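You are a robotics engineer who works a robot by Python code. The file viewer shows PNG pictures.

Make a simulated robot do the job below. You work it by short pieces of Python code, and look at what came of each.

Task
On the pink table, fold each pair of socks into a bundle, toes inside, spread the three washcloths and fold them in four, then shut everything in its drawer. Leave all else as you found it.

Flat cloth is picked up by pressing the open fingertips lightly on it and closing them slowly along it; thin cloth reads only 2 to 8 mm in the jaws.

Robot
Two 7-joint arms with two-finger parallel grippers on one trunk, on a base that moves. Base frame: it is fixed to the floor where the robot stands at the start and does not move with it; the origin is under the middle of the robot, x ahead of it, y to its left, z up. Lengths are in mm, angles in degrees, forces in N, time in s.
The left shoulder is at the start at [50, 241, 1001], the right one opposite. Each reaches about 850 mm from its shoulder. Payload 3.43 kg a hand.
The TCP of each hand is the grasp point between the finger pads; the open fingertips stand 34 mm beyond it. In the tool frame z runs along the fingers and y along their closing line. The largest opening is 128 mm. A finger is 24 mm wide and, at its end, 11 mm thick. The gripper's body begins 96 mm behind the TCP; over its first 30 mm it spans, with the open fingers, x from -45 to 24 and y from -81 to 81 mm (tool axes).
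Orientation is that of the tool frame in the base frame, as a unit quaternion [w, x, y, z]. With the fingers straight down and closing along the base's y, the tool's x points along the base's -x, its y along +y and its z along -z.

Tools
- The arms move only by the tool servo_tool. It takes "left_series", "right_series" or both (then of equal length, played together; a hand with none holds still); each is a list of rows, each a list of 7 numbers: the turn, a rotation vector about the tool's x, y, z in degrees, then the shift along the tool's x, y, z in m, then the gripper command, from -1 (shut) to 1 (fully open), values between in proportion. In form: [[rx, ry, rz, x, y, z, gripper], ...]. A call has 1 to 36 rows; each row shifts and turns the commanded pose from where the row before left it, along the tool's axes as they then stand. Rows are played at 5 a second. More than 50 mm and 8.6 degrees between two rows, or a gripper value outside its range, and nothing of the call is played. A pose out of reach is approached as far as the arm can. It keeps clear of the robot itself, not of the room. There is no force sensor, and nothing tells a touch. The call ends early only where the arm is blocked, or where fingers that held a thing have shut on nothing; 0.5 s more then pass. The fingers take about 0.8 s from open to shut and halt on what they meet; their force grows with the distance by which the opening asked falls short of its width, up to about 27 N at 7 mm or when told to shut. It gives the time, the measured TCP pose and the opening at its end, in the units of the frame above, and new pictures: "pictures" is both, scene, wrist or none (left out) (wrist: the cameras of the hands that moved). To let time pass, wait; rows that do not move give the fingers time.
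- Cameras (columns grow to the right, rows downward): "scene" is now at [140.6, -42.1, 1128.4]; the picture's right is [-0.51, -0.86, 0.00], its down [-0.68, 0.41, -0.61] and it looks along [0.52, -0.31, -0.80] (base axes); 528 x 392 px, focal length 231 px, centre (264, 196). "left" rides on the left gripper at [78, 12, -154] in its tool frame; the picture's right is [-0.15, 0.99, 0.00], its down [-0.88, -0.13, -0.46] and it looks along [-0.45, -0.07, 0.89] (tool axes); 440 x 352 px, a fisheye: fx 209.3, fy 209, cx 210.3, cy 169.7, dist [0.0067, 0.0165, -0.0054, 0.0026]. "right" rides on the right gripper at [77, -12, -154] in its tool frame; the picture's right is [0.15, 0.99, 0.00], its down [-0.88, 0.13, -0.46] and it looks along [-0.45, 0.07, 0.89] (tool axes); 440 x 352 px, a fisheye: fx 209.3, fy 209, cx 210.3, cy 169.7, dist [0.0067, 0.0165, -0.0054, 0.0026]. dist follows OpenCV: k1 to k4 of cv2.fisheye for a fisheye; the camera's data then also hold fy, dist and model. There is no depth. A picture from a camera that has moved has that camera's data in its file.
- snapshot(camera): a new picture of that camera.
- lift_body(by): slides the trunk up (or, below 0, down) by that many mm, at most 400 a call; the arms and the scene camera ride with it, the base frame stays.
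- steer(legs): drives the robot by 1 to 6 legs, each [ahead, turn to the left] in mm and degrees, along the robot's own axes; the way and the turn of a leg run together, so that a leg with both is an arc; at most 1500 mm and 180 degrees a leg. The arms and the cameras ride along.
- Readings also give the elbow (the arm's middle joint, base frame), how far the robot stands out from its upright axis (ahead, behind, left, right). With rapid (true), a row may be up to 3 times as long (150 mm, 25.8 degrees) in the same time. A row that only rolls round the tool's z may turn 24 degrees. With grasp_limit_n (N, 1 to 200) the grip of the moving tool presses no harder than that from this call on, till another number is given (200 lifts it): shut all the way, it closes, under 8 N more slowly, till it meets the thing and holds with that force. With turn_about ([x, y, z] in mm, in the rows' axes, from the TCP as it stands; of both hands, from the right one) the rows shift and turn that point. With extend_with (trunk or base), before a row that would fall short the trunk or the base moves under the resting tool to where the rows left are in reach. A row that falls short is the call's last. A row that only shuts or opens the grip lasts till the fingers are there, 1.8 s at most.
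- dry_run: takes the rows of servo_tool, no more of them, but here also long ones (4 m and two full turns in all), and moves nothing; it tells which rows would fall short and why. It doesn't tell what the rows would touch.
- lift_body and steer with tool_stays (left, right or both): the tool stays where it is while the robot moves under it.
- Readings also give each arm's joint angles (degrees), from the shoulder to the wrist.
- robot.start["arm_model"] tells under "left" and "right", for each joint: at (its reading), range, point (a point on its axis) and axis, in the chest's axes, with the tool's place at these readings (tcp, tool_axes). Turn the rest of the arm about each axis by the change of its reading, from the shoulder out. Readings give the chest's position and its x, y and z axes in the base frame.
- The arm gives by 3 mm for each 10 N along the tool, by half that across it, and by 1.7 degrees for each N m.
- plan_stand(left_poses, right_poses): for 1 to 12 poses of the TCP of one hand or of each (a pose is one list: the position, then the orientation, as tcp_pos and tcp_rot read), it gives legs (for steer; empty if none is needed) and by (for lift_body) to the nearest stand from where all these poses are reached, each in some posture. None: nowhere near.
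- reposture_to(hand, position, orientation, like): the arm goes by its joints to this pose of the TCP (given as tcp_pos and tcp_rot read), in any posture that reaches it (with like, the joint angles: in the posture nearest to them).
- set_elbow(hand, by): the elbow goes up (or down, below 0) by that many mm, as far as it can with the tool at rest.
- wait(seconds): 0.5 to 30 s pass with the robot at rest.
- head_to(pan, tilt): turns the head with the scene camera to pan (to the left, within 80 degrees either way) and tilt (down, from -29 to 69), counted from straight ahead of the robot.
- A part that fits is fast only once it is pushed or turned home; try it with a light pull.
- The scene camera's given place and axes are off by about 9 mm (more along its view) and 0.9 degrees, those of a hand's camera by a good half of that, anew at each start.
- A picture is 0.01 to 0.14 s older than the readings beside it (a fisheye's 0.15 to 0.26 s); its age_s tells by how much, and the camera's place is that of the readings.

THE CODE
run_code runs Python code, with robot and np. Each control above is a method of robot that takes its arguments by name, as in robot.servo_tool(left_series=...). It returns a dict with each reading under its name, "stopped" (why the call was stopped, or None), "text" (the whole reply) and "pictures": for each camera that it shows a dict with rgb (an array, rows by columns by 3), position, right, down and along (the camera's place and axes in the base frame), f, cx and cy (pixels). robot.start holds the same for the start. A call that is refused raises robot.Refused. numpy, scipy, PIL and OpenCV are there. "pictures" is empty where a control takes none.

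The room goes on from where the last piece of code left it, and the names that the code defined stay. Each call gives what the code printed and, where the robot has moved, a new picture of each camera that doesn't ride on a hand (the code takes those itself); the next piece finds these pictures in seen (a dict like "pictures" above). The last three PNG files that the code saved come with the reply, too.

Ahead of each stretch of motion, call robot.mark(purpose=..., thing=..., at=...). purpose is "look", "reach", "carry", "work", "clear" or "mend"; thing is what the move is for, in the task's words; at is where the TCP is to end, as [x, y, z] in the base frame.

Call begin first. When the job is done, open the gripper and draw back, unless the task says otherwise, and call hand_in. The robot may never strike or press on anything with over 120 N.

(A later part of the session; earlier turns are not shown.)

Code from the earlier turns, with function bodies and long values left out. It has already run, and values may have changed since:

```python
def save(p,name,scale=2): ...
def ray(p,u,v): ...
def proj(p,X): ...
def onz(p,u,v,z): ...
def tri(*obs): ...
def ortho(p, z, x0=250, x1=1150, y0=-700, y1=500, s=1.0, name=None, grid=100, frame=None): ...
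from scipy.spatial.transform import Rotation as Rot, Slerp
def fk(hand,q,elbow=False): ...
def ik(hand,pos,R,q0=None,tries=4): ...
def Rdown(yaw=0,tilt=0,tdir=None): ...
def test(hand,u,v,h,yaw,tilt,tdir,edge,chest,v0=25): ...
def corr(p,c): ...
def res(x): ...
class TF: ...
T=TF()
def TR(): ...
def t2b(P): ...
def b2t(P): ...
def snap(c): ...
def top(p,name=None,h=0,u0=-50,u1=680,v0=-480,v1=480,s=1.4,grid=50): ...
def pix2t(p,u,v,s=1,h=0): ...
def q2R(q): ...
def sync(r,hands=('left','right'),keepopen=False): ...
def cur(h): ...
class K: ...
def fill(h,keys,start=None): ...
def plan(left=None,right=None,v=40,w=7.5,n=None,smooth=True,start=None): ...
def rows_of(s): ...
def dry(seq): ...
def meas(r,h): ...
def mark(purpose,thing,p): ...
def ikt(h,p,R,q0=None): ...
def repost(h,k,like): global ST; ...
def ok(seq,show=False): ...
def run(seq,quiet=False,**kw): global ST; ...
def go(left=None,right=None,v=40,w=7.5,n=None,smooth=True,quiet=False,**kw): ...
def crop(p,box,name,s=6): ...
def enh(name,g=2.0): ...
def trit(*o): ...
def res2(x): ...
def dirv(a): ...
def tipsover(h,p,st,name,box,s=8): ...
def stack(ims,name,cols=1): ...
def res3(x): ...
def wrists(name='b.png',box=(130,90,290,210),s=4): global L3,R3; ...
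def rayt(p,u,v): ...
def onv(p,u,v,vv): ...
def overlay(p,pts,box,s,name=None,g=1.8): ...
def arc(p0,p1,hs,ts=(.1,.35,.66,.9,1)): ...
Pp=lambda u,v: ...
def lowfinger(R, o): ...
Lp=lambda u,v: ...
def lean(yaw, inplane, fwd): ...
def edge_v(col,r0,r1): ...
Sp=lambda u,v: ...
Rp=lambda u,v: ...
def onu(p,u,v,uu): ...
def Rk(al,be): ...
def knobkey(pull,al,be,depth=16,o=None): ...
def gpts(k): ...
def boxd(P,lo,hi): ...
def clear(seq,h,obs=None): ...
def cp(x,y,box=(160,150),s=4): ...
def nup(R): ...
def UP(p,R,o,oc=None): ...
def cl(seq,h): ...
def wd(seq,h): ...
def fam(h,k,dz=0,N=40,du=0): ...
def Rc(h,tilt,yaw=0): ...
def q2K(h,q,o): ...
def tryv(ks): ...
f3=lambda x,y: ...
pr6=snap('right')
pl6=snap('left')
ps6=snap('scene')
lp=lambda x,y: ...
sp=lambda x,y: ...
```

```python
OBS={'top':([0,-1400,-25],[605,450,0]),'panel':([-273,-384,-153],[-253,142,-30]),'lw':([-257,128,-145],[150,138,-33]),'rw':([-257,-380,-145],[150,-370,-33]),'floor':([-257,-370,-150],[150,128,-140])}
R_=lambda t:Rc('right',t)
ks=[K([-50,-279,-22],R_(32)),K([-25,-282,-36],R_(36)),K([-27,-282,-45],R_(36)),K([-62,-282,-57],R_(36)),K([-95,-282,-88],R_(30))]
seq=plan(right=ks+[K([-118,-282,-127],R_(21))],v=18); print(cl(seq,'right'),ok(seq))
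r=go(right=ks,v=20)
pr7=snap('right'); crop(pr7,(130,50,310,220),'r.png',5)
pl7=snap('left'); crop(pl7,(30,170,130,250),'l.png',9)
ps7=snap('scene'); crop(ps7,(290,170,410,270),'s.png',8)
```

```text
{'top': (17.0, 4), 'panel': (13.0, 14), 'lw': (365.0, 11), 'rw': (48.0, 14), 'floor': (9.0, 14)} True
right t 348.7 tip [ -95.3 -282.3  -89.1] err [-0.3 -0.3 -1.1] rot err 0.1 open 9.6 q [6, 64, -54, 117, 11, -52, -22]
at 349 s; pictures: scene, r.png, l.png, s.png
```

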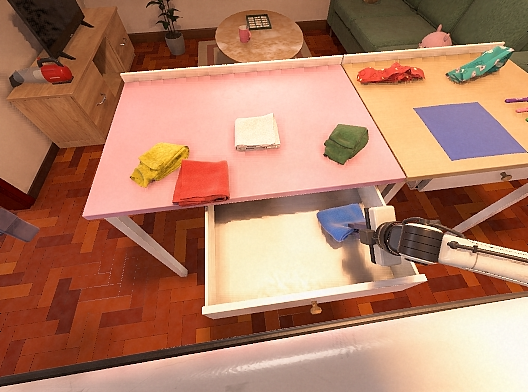

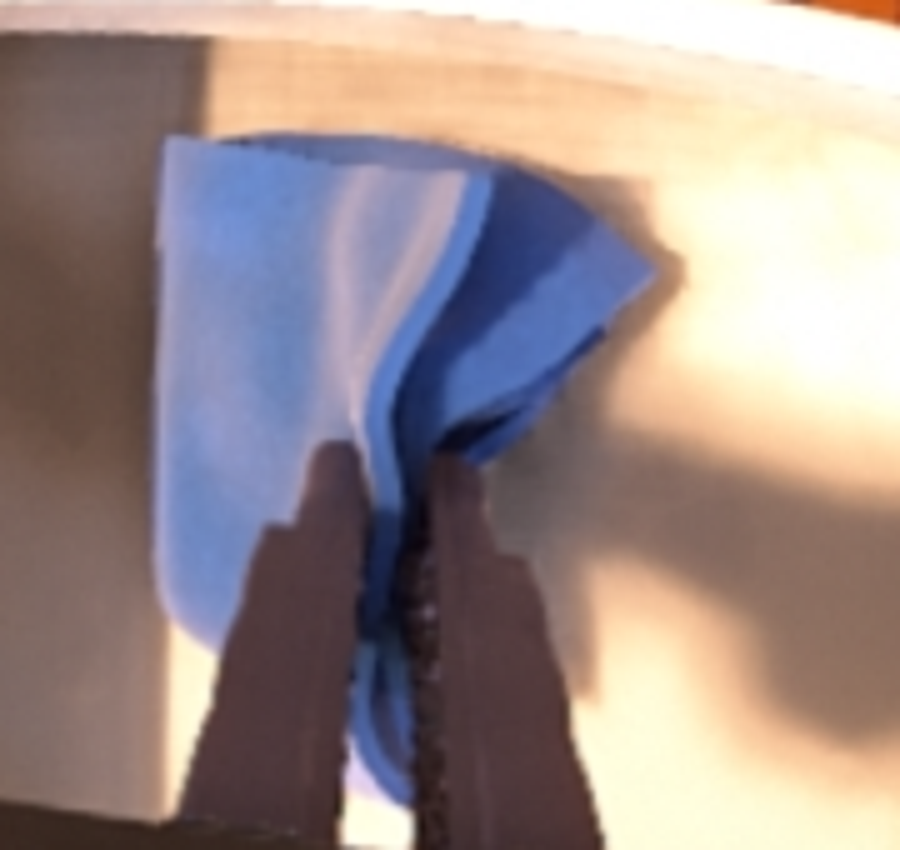

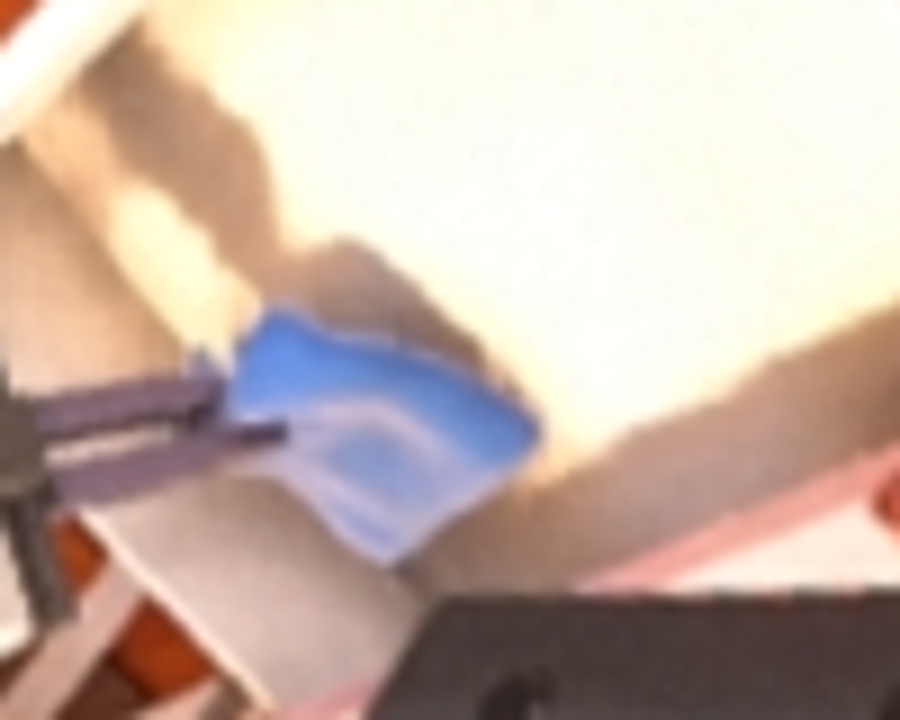

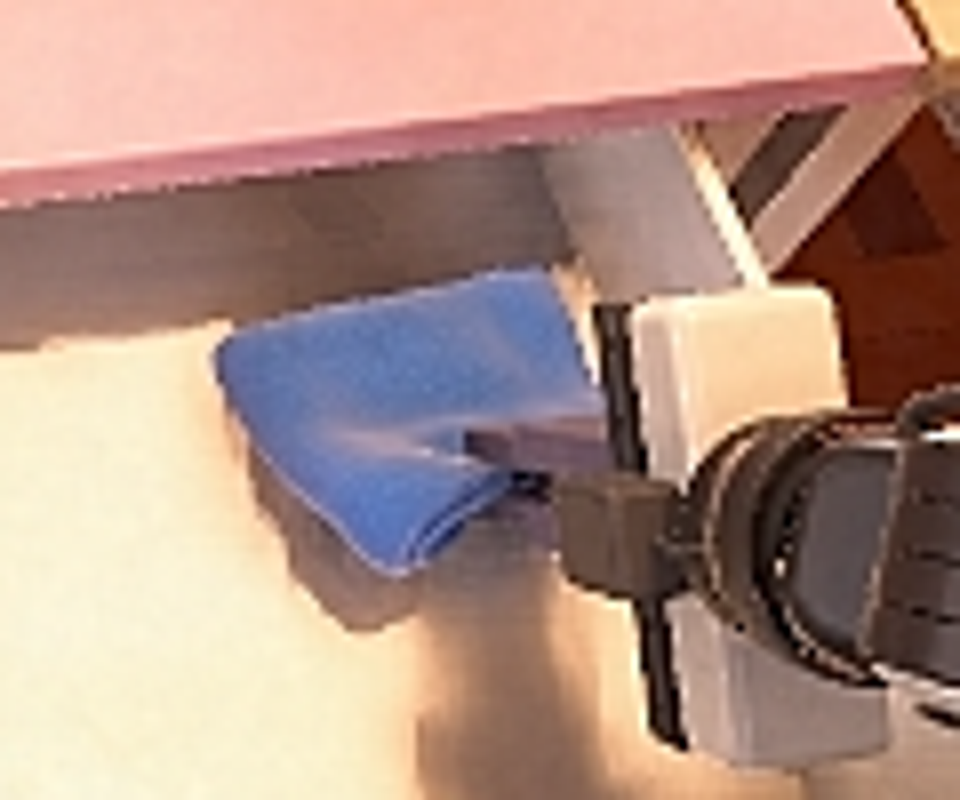

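```python
r=go(right=[K([-108,-284,-112],R_(25)),K([-114,-284,-128],R_(22))],v=15)
mark('clear','blue washcloth',[-150,-270,-50])
ks=[K([-135,-284,-122],R_(13),46),K([-146,-284,-112],R_(10),50),K([-146,-276,-60],R_(14),40)]
seq=plan(right=ks,n=[4,1,2]); print(cl(seq,'right'))
r=go(right=ks,n=[4,1,2])
pr8=snap('right'); crop(pr8,(110,50,310,220),'r.png',5)
ps8=snap('scene'); crop(ps8,(290,170,410,270),'s.png',8)
```

```text
right t 350.2 tip [-113.6 -283.9 -125.4] err [0.4 0.1 2.6] rot err 0.5 open 9.6 q [9, 61, -57, 112, 20, -53, -28]
{'top': (86.0, 2), 'panel': (15.0, 0), 'lw': (367.0, 0), 'rw': (46.0, 0), 'floor': (7.0, 1)}
right t 352.2 tip [-146.9 -276.6  -60.2] err [-0.9 -0.6 -0.2] rot err 0.5 open 40.0 q [15, 67, -55, 124, 36, -67, -31]
at 352 s; pictures: scene, r.png, s.png
```

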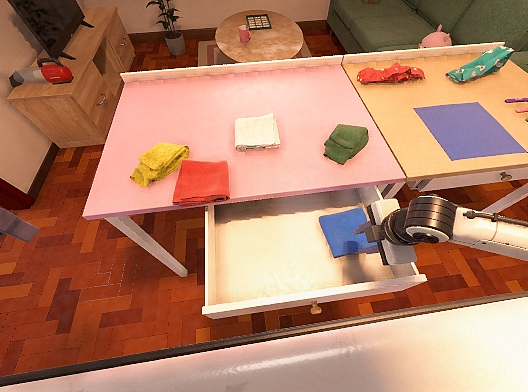

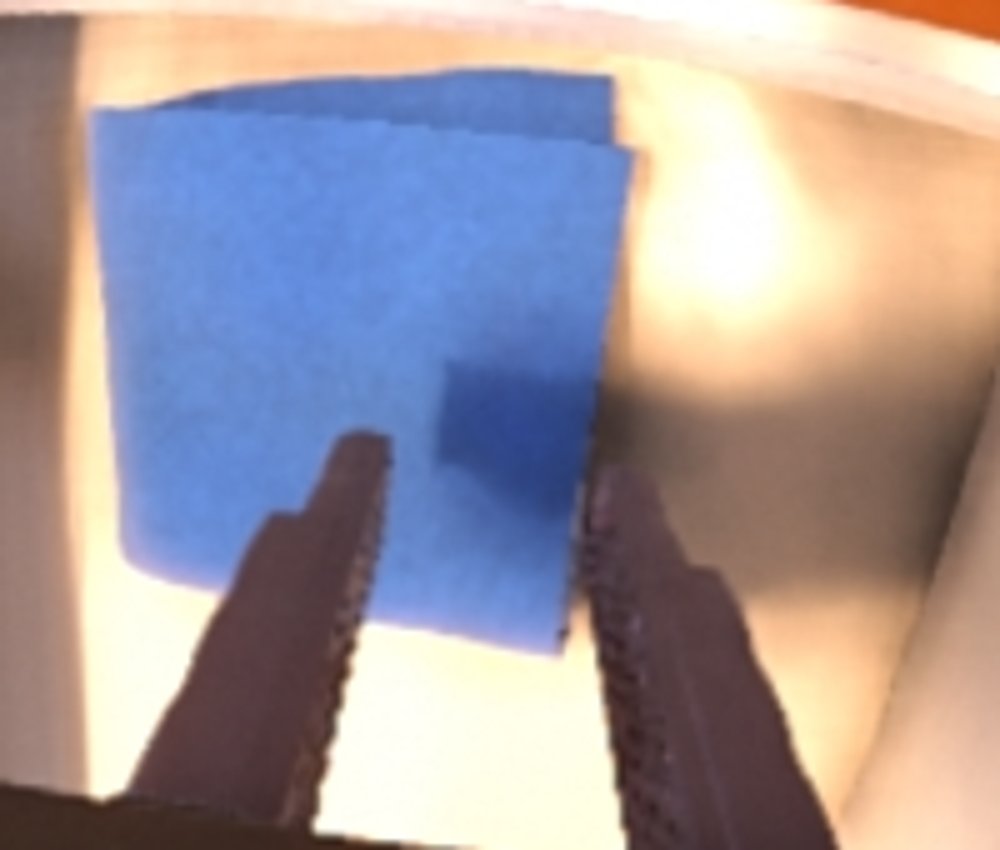

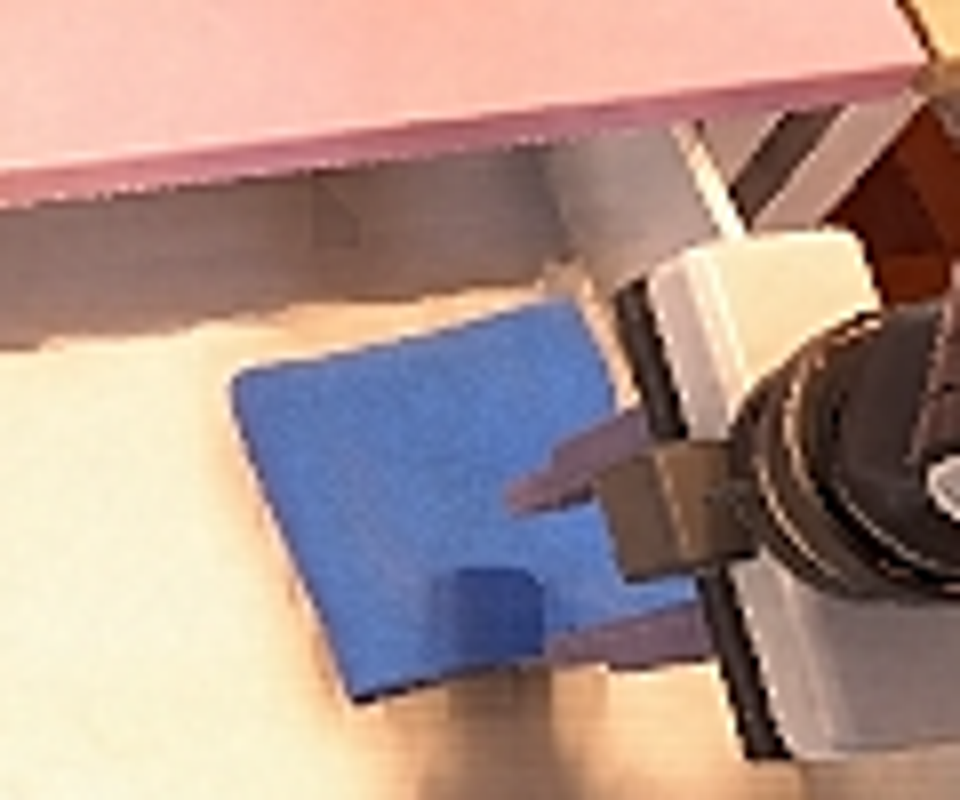

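```python
rp=lambda x,y:(110+x/5-.5,50+y/5-.5); sp=lambda x,y:(290+x/8-.5,170+y/8-.5)
print(trit((pr8,*rp(92,108)),(ps8,*sp(570,297))),trit((pr8,*rp(560,653)),(ps8,*sp(358,690))),trit((pr8,*rp(124,555)),(ps8,*sp(235,378))))
print([b2t(onz(pr8,*rp(x,y),T.o[2]-121)).round().tolist() for x,y in ((92,108),(610,76),(633,150),(560,653),(124,555))])
top(ps8,'t.png',h=17,u0=-60,u1=360,v0=-430,v1=380,s=1.8)
Rw=Rc('right',45,-3)
kw=[K([-110,-220,20],R_(25),20),K([60,-110,60],Rc('right',42,3),0),K([195,-38,45],Rw,0),K([200,-36,22],Rw,0),K([10,-110,22],Rw,0)]
seq=plan(right=kw); print(ok(seq,True),cl(seq,'right'),wd(seq,'right'))
```

```text
(array([ -18., -343., -109.]), [2.6, 2.6]) (array([-160., -214., -121.]), [0.5, 0.5]) (array([ -24., -206., -128.]), [4.5, 4.5])
[[-8.0, -342.0, -121.0], [-147.0, -364.0, -121.0], [-155.0, -347.0, -121.0], [-161.0, -214.0, -121.0], [-24.0, -209.0, -121.0]]
dry 23 rows: every row is in reach
True {'top': (14.0, 14), 'panel': (57.0, 0), 'lw': (143.0, 14), 'rw': (82.0, 0), 'floor': (73.0, 0)} [320, 293, 273, 265, 269, 280, 297, 319, 344, 370, 408, 453, 493, 517, 530, 528, 522, 511, 496, 476, 452, 423, 389, 353]
at 352 s; pictures: scene, t.png
```

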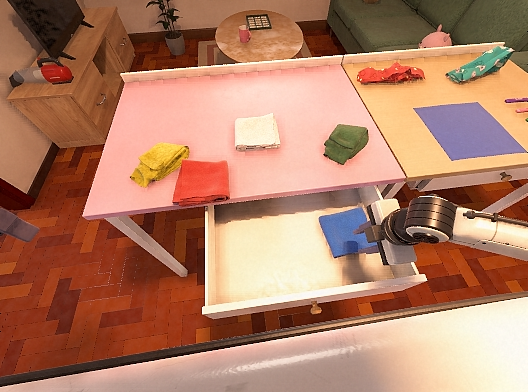

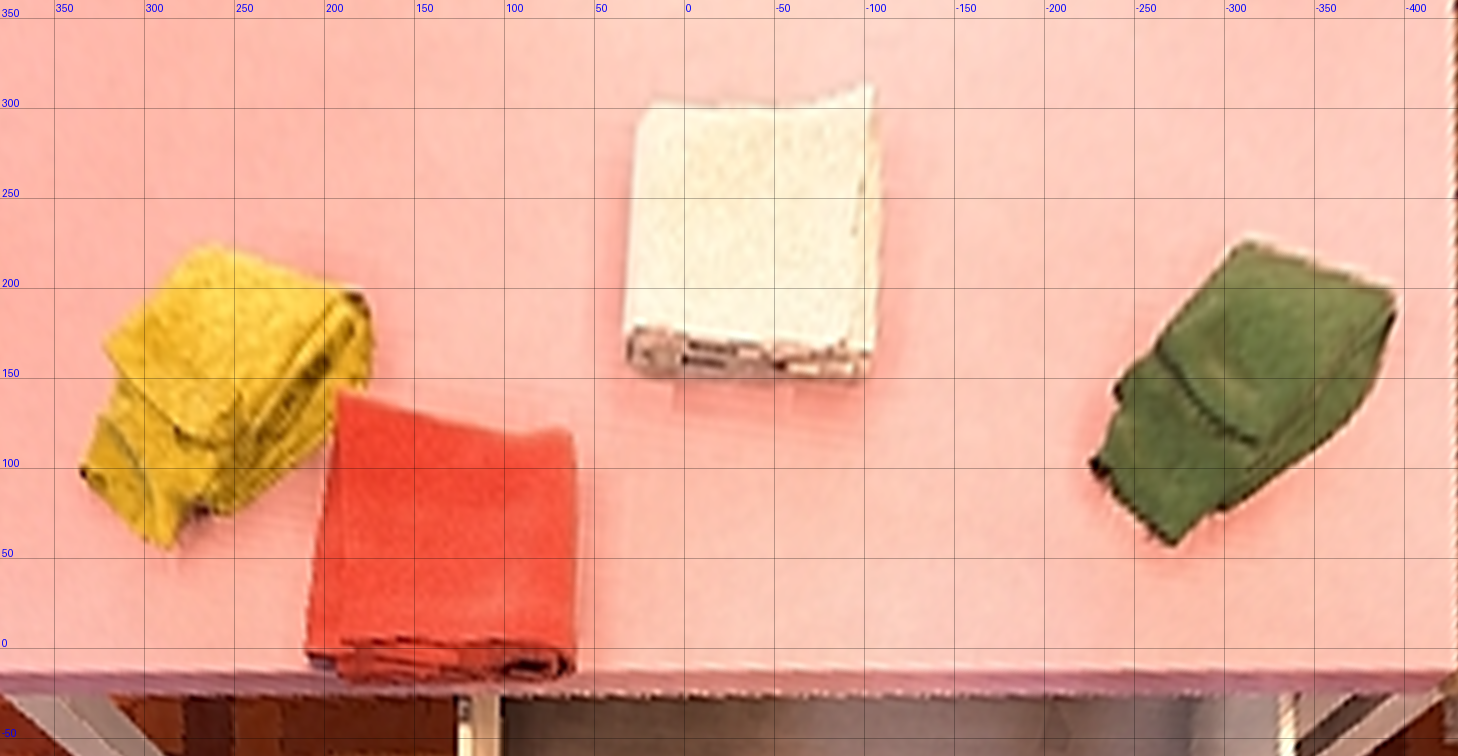

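```python
Rw=Rc('right',36,-3)
mark('reach','white washcloth',[220,-38,21])
kw=[K([-110,-225,20],R_(24),20),K([60,-115,62],Rc('right',36,0),0),K([205,-42,48],Rw,0),K([221,-39,27],Rw,0),K([221,-39,20.8],Rw,0)]
r=go(right=kw,v=[40,45,45,20,8])
mark('carry','white washcloth',[14,-115,21])
r=go(right=[K([170,-58,20.8],Rw,0)],v=18)
pr9=snap('right'); crop(pr9,(110,50,310,220),'r.png',5)
ps9=snap('scene'); top(ps9,'t.png',h=17,u0=-60,u1=360,v0=-250,v1=250,s=1.8)
```

```text
right t 355.8 tip [219.9 -38.2  20.2] err [-1.1  0.8 -0.6] rot err 0.2 open 0.0 q [56, 3, -58, 53, 19, -64, -40]
right t 357.1 tip [169.7 -57.   19.7] err [-0.3  1.  -1.1] rot err 0.3 open 0.0 q [49, 12, -60, 73, 17, -72, -34]
at 357 s; pictures: scene, r.png, t.png
```

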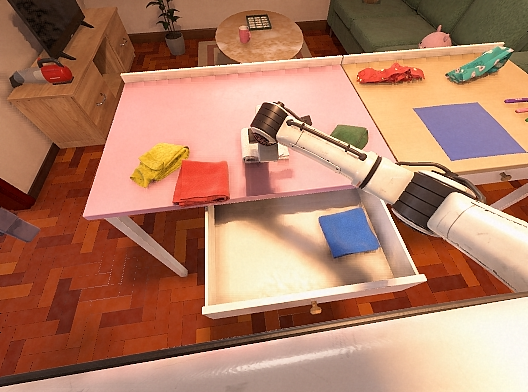

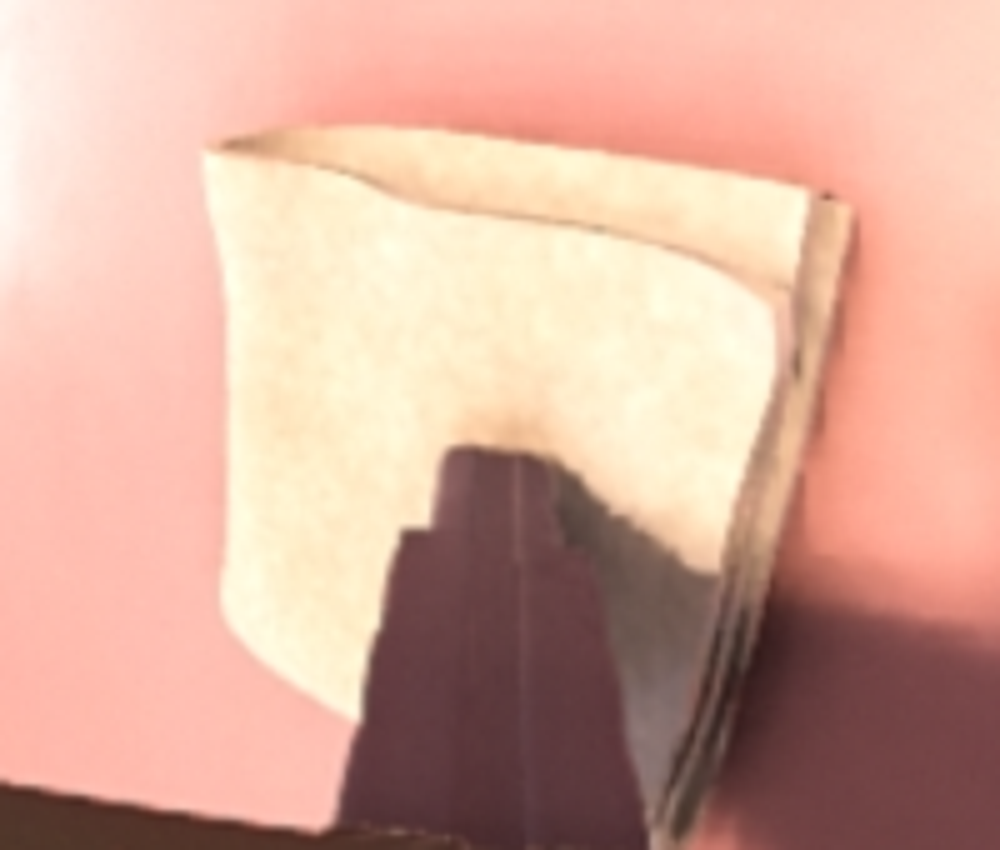

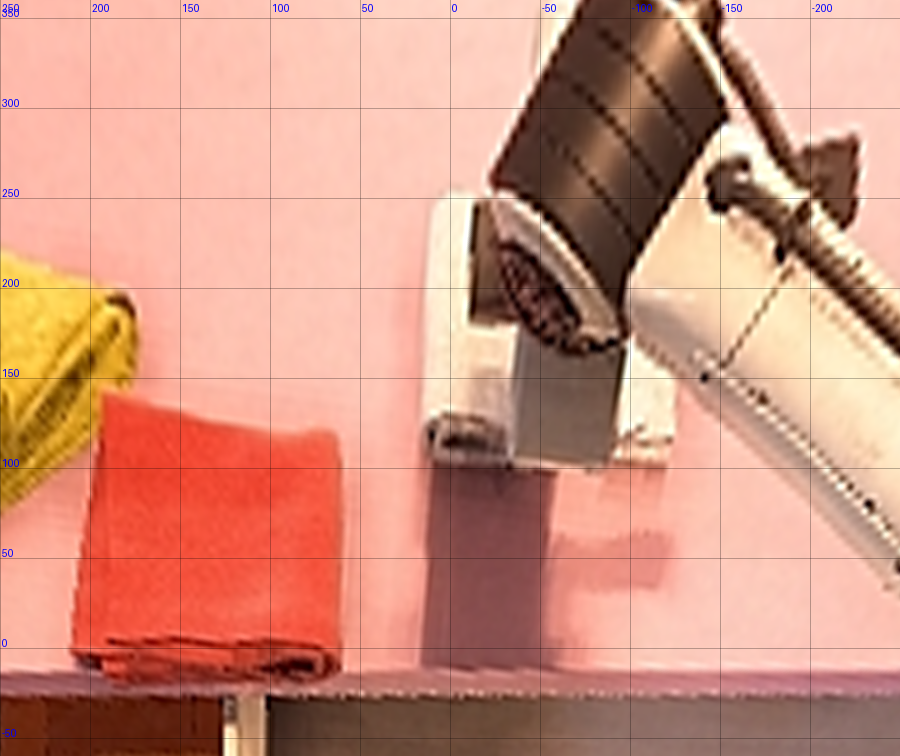

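```python
r=go(right=[K([60,-100,20.8],Rw,0),K([14,-114,20.8],Rw,0)],v=[25,15])
pr9=snap('right'); crop(pr9,(110,50,310,220),'r.png',5)
print([pix2t(pr9,*rp(x,y),1,17) for x,y in ()])
```

```text
right t 359.3 tip [  13.3 -113.7   20.1] err [-0.7  0.3 -0.7] rot err 0.1 open 0.0 q [32, 32, -61, 115, 11, -86, -23]
[]
at 359 s; pictures: scene, r.png
```

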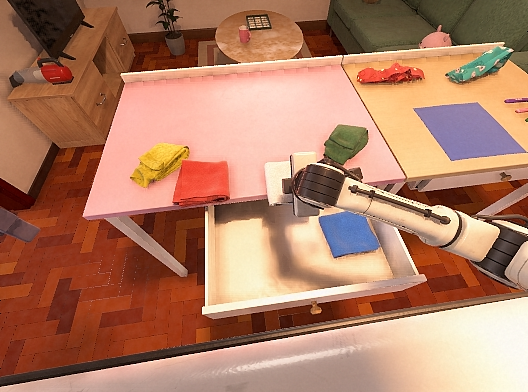

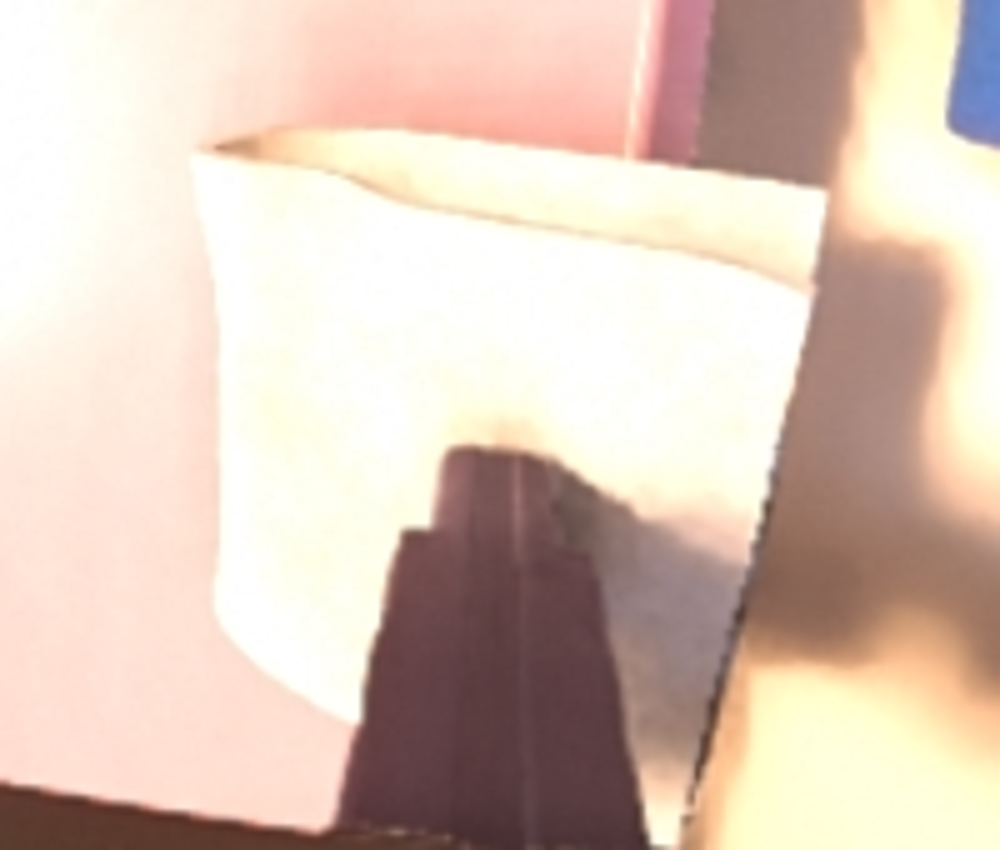

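```python
for hh in (17,5,-5): print(hh,[pix2t(pr9,*[a+.5 for a in rp(x,y)],1,hh).tolist() for x,y in ((828,190),(768,500),(690,800))])
Rw2=Rc('right',62,-3)
mark('reach','white washcloth',[-2,-114,12])
ks=[K([2,-114,40],Rc('right',38,-3),4),UP([-18,-113,50],Rc('right',48,-3),60),UP([-14,-113,30],Rc('right',58,-3),70),UP([3,-114,20],Rw2,70)]
seq=plan(right=ks,n=[2,3,2,2],v=25)
for k in seq['right']:
    lo=k.p-nup(k.R)*k.o/2; print(k.p.round(),round(k.o),'lower',lo.round(),'upper',(k.p+nup(k.R)*k.o/2).round())
print(ok(seq),cl(seq,'right'))
```

```text
17 [[-42.7, -183.3, 17.0], [-42.0, -129.9, 17.0], [-40.0, -65.7, 17.0]]
5 [[-38.7, -183.2, 5.0], [-38.0, -125.9, 5.0], [-35.8, -57.0, 5.0]]
-5 [[-35.4, -183.1, -5.0], [-34.7, -122.5, -5.0], [-32.4, -49.8, -5.0]]
[  14. -114.   21.] 0 lower [  14. -114.   21.] upper [  14. -114.   21.]
[   9. -114.   34.] 2 lower [   8. -114.   34.] upper [  10. -114.   35.]
[   2. -114.   40.] 4 lower [   0. -114.   39.] upper [   4. -114.   41.]
[ -12. -113.   38.] 23 lower [ -20. -113.   31.] upper [  -3. -114.   46.]
[ -29. -112.   34.] 41 lower [ -44. -112.   19.] upper [ -15. -113.   48.]
[ -38. -112.   28.] 60 lower [ -58. -111.    5.] upper [ -18. -113.   50.]
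[ -36. -112.   14.] 65 lower [ -56. -111.  -12.] upper [ -17. -113.   40.]
[ -33. -112.    0.] 70 lower [ -51. -111.  -29.] upper [ -14. -113.   30.]
[ -25. -112.   -7.] 70 lower [ -43. -111.  -37.] upper [  -8. -113.   23.]
[ -13. -113.  -11.] 70 lower [ -30. -112.  -42.] upper [   3. -114.   20.]
True {'top': (14.0, 0), 'panel': (48.0, 9), 'lw': (189.0, 8), 'rw': (175.0, 9), 'floor': (88.0, 9)}
at 359 s; pictures: scene
```

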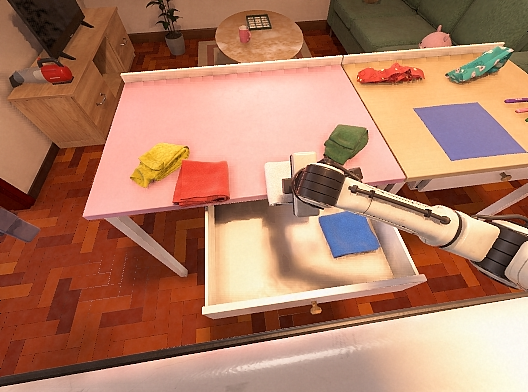

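```python
r=go(right=[K([2,-114,42],Rc('right',38,-3),8),UP([-18,-113,56],Rc('right',50,-3),68)],n=[2,3],v=25)
r=go(right=[UP([-14,-113,30],Rc('right',58,-3),70),UP([3,-114,20],Rw2,70)],n=[2,2],v=25)
pr9=snap('right'); crop(pr9,(110,50,310,220),'r.png',5)
```

```text
right t 361.6 tip [ -39.1 -111.2   28.7] err [ 0.7  0.7 -1.3] rot err 0.2 open 67.6 q [23, 37, -71, 125, -16, -86, -12]
right t 362.8 tip [ -13.4 -112.3  -12.3] err [ 0.   0.8 -1.4] rot err 0.4 open 70.4 q [19, 35, -76, 111, -36, -74, 0]
at 363 s; pictures: scene, r.png
```

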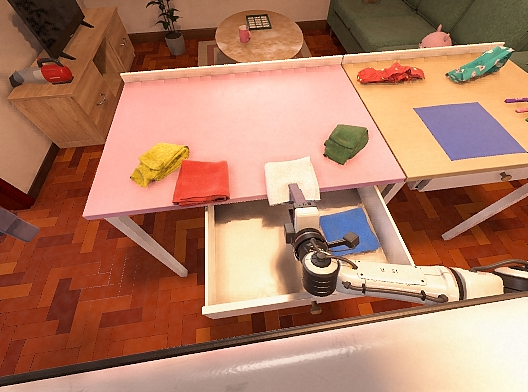

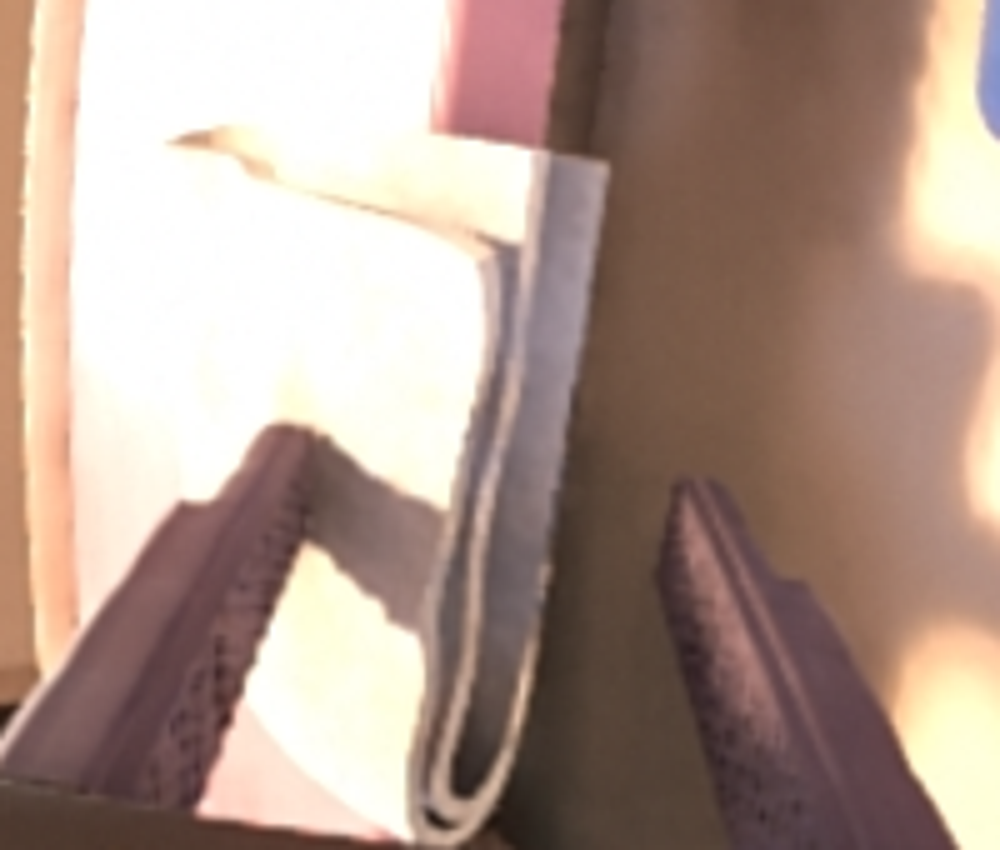

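```python
r=go(right=[UP([19,-115,24],Rw2,70),UP([12,-115,23],Rw2,44),UP([5,-114,21],Rw2,20),UP([4,-114,19],Rw2,13,0)],n=[1,2,2,2],smooth=False)
pr9=snap('right'); crop(pr9,(110,50,310,220),'r.png',5)
```

```text
right t 365.9 tip [   1.  -114.    11.8] err [ 0.  -0.1 -1.5] rot err 0.5 open 13.0 q [21, 35, -74, 114, -32, -76, -4]
at 366 s; pictures: scene, r.png
```

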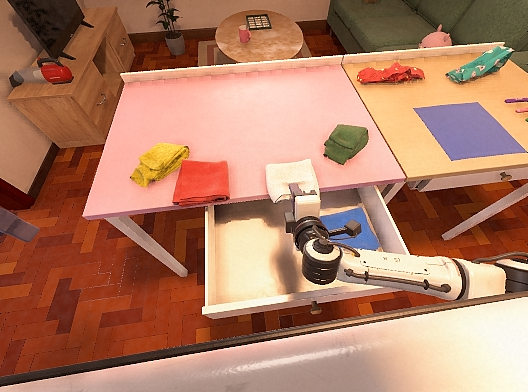

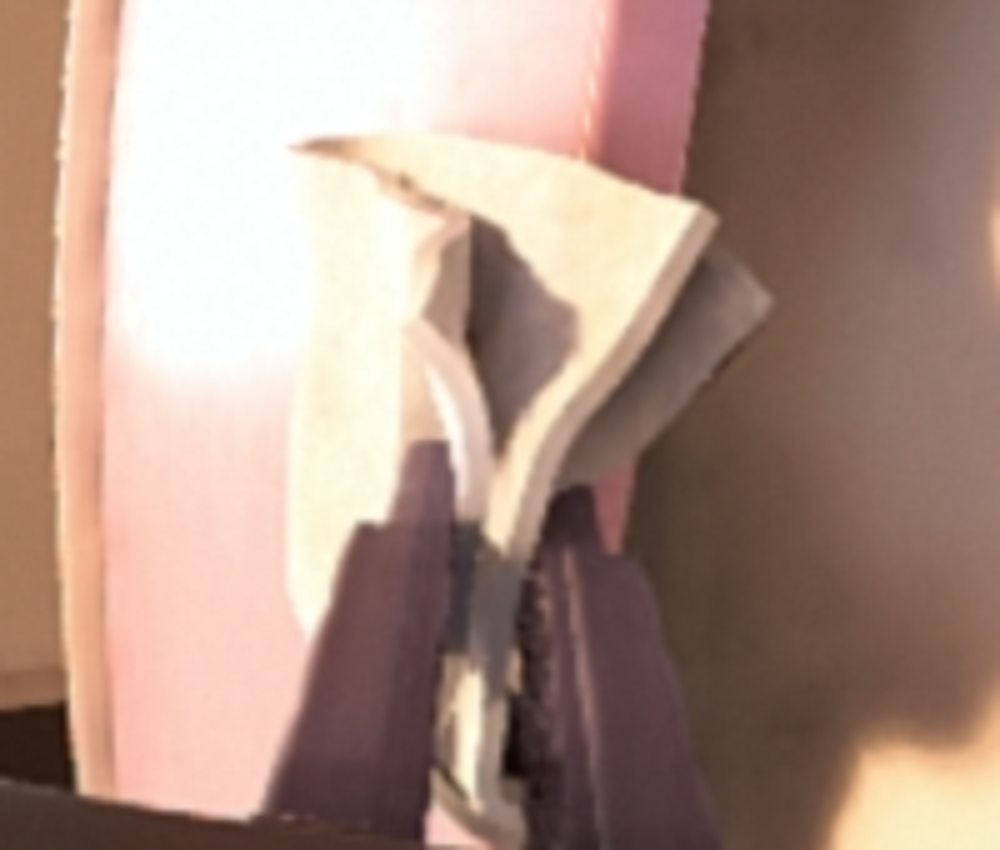

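```python
mark('carry','white washcloth',[-78,-125,-121])
ks=[K([-14,-116,42],Rc('right',54,-3)),K([-48,-120,66],Rc('right',45,-2)),K([-95,-124,42],R_(39)),K([-82,-125,-8],R_(38)),K([-45,-125,-26],R_(38)),K([-27,-125,-38],R_(38)),K([-28,-125,-51],R_(38)),K([-58,-125,-65],R_(37)),K([-76,-125,-92],R_(35))]
seq=plan(right=ks+[K([-78,-125,-121],R_(32))],v=22); print(cl(seq,'right'),ok(seq),min(wd(seq,'right')))
r=go(right=ks,v=22)
pr7=snap('right'); crop(pr7,(130,50,310,220),'r.png',5)
pl7=snap('left'); crop(pl7,(50,160,150,240),'l.png',9)
ps7=snap('scene'); crop(ps7,(230,170,350,270),'s.png',8)
```

```text
{'top': (5.0, 0), 'panel': (22.0, 20), 'lw': (192.0, 0), 'rw': (144.0, 20), 'floor': (13.0, 20)} True 260
right t 369.9 tip [ -75.4 -125.1  -93.2] err [ 0.6 -0.1 -1.2] rot err 0.2 open 12.4 q [18, 38, -70, 112, -4, -72, -14]
at 370 s; pictures: scene, r.png, l.png, s.png
```

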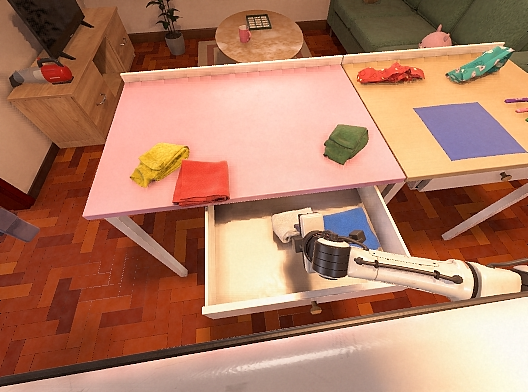

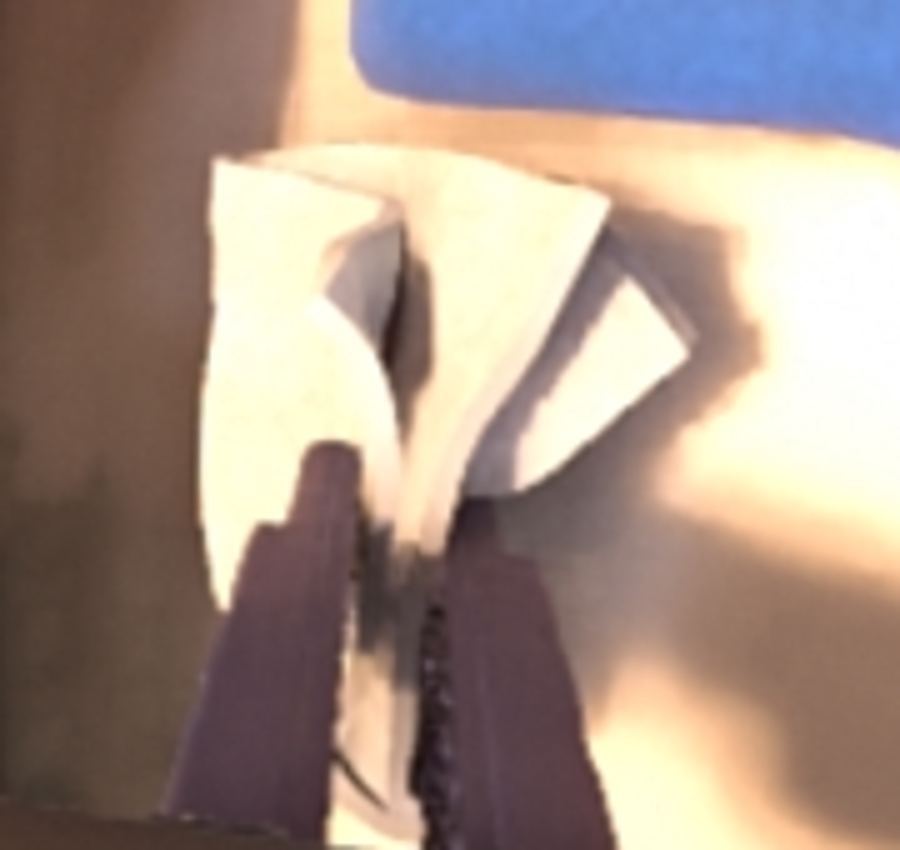

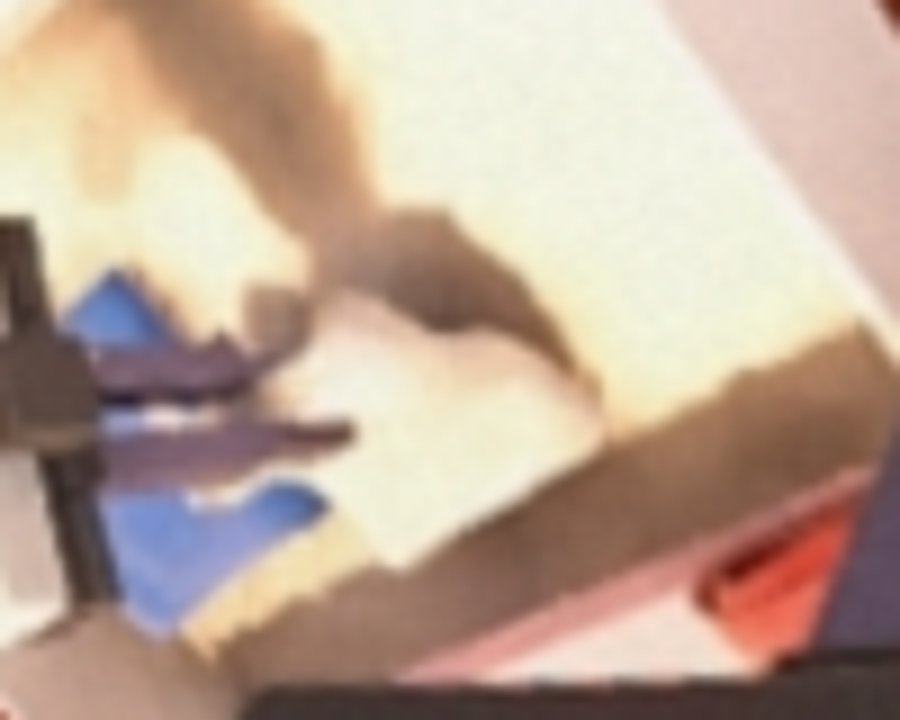

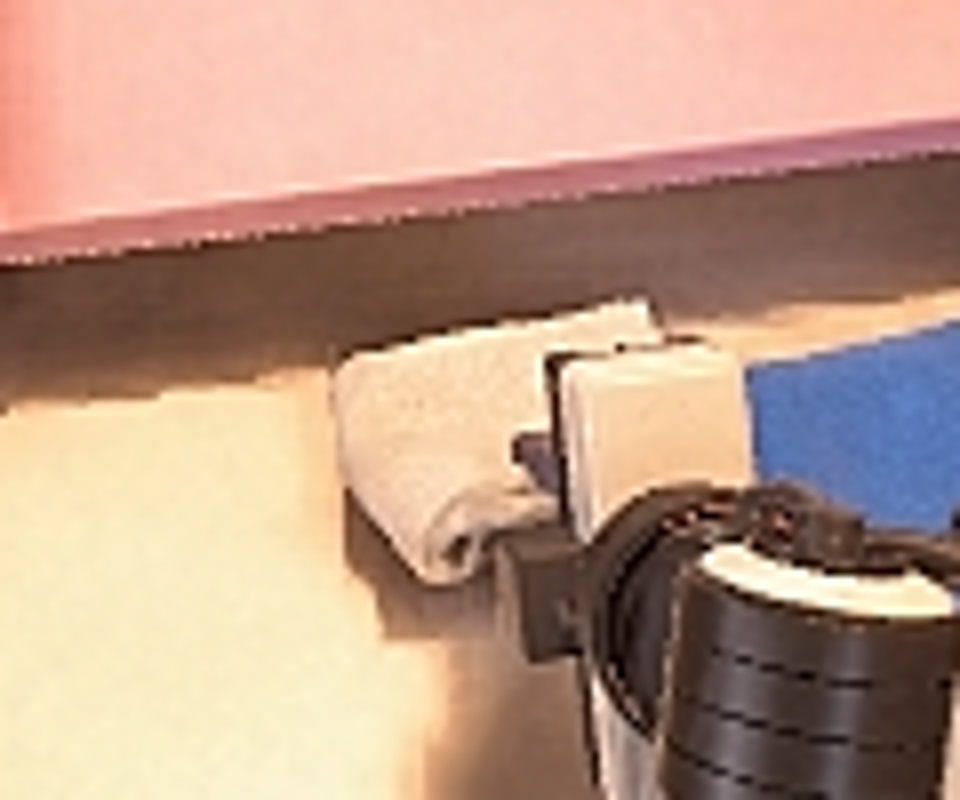

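```python
r=go(right=[K([-79,-126,-110],R_(33)),K([-80,-126,-121],R_(32))],v=15)
mark('clear','white washcloth',[-140,-140,-50])
ks=[K([-103,-126,-117],R_(18),44),K([-128,-127,-115],R_(13),44),K([-142,-130,-100],R_(12),44),K([-140,-150,-45],R_(14),44)]
seq=plan(right=ks,n=[4,2,1,2]); print(cl(seq,'right'))
r=go(right=ks,n=[4,2,1,2])
pr8=snap('right'); crop(pr8,(110,50,310,220),'r.png',5)
ps8=snap('scene'); crop(ps8,(230,170,400,280),'s.png',7)
```

```text
right t 371.5 tip [ -80.2 -126.  -121.8] err [-0.2 -0.  -0.8] rot err 0.2 open 12.4 q [18, 37, -71, 108, -2, -69, -14]
{'top': (73.0, 4), 'panel': (20.0, 0), 'lw': (209.0, 0), 'rw': (143.0, 0), 'floor': (12.0, 1)}
right t 373.9 tip [-139.5 -150.5  -45.8] err [ 0.5 -0.5 -0.8] rot err 0.2 open 44.3 q [26, 45, -64, 125, 29, -88, -21]
at 374 s; pictures: scene, r.png, s.png
```

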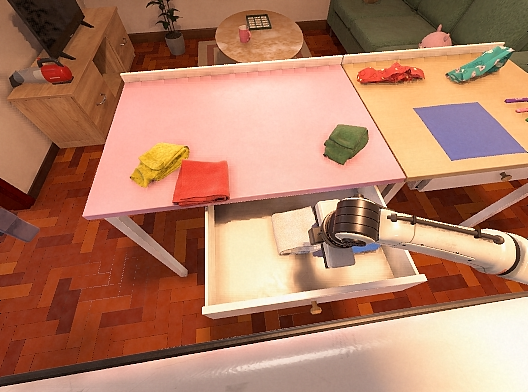

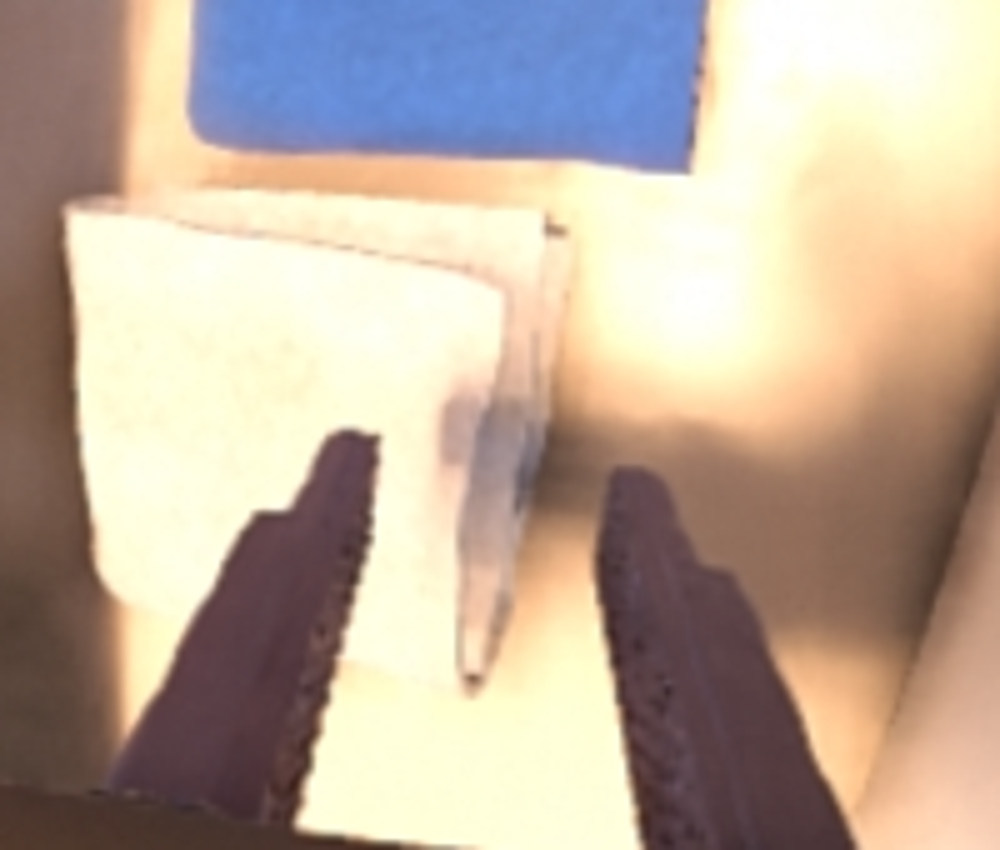

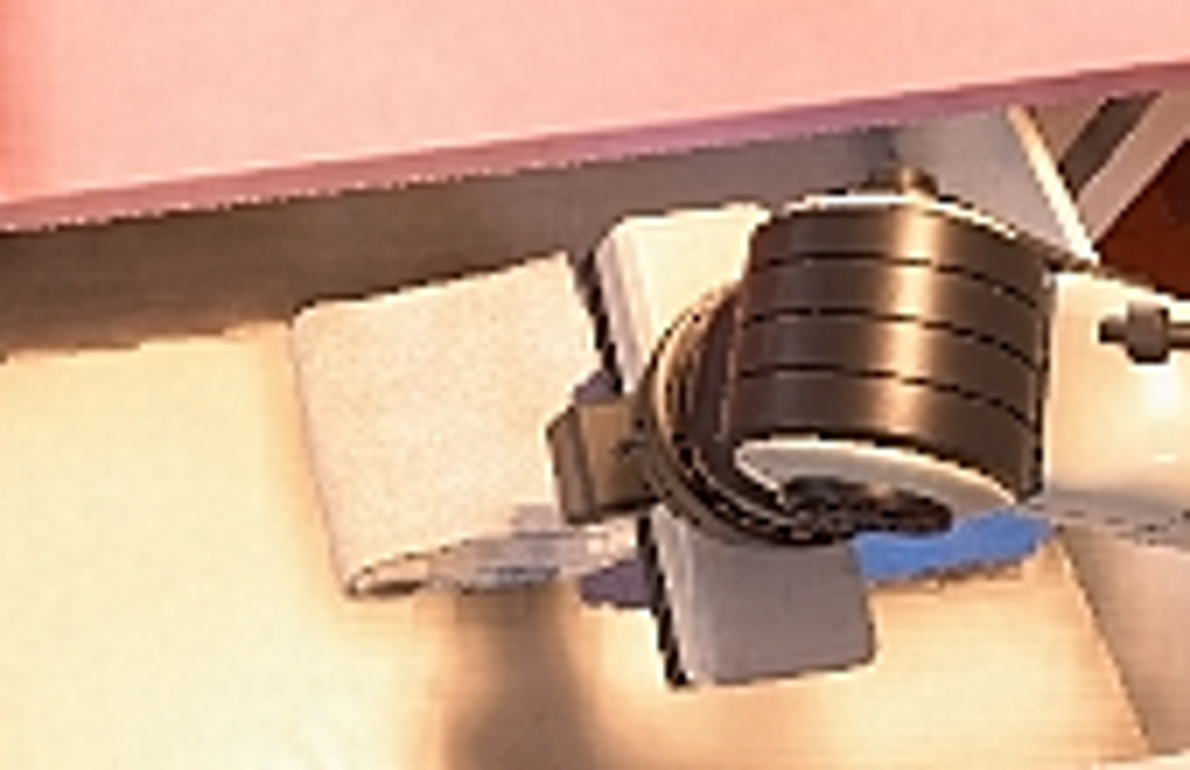

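```python
L_=lambda t,y=0:Rc('left',t,y)
kl=[K([-40,260,110],Slerp([0,1],Rot.from_matrix([cur('left').R,L_(36,-3)]))(0.55).as_matrix(),10),K([66,140,48],L_(36,-3),0),K([74,133,27],L_(36,-3),0),K([74,133,20.8],L_(36,-3),0)]
kl2=[K([38,42,20.8],L_(36,-3),0),UP([-18,42,56],L_(50,-3),68),UP([19,42,24],L_(62,-3),70),UP([4,42,19],L_(62,-3),13),K([-48,42,66],L_(45)),K([-95,42,42],L_(39)),K([-82,42,-8],L_(38)),K([-27,42,-38],L_(38)),K([-78,42,-121],L_(32)),K([-140,42,-100],L_(12)),K([-140,60,-40],L_(14))]
seq=plan(left=kl+kl2); print(ok(seq,True),cl(seq,'left'),min(wd(seq,'left')))
a=crop(pr6,(30,20,120,160),'g1.png',7); b=crop(ps8,(310,110,385,175),'g2.png',12); c_=crop(ps8,(120,130,200,195),'g3.png',12)
```

```text
dry 39 rows: every row is in reach
True {'top': (7.0, 22), 'panel': (18.0, 36), 'lw': (35.0, 34), 'rw': (367.0, 33), 'floor': (10.0, 34)} 301
at 374 s; pictures: scene, g1.png, g2.png, g3.png
```

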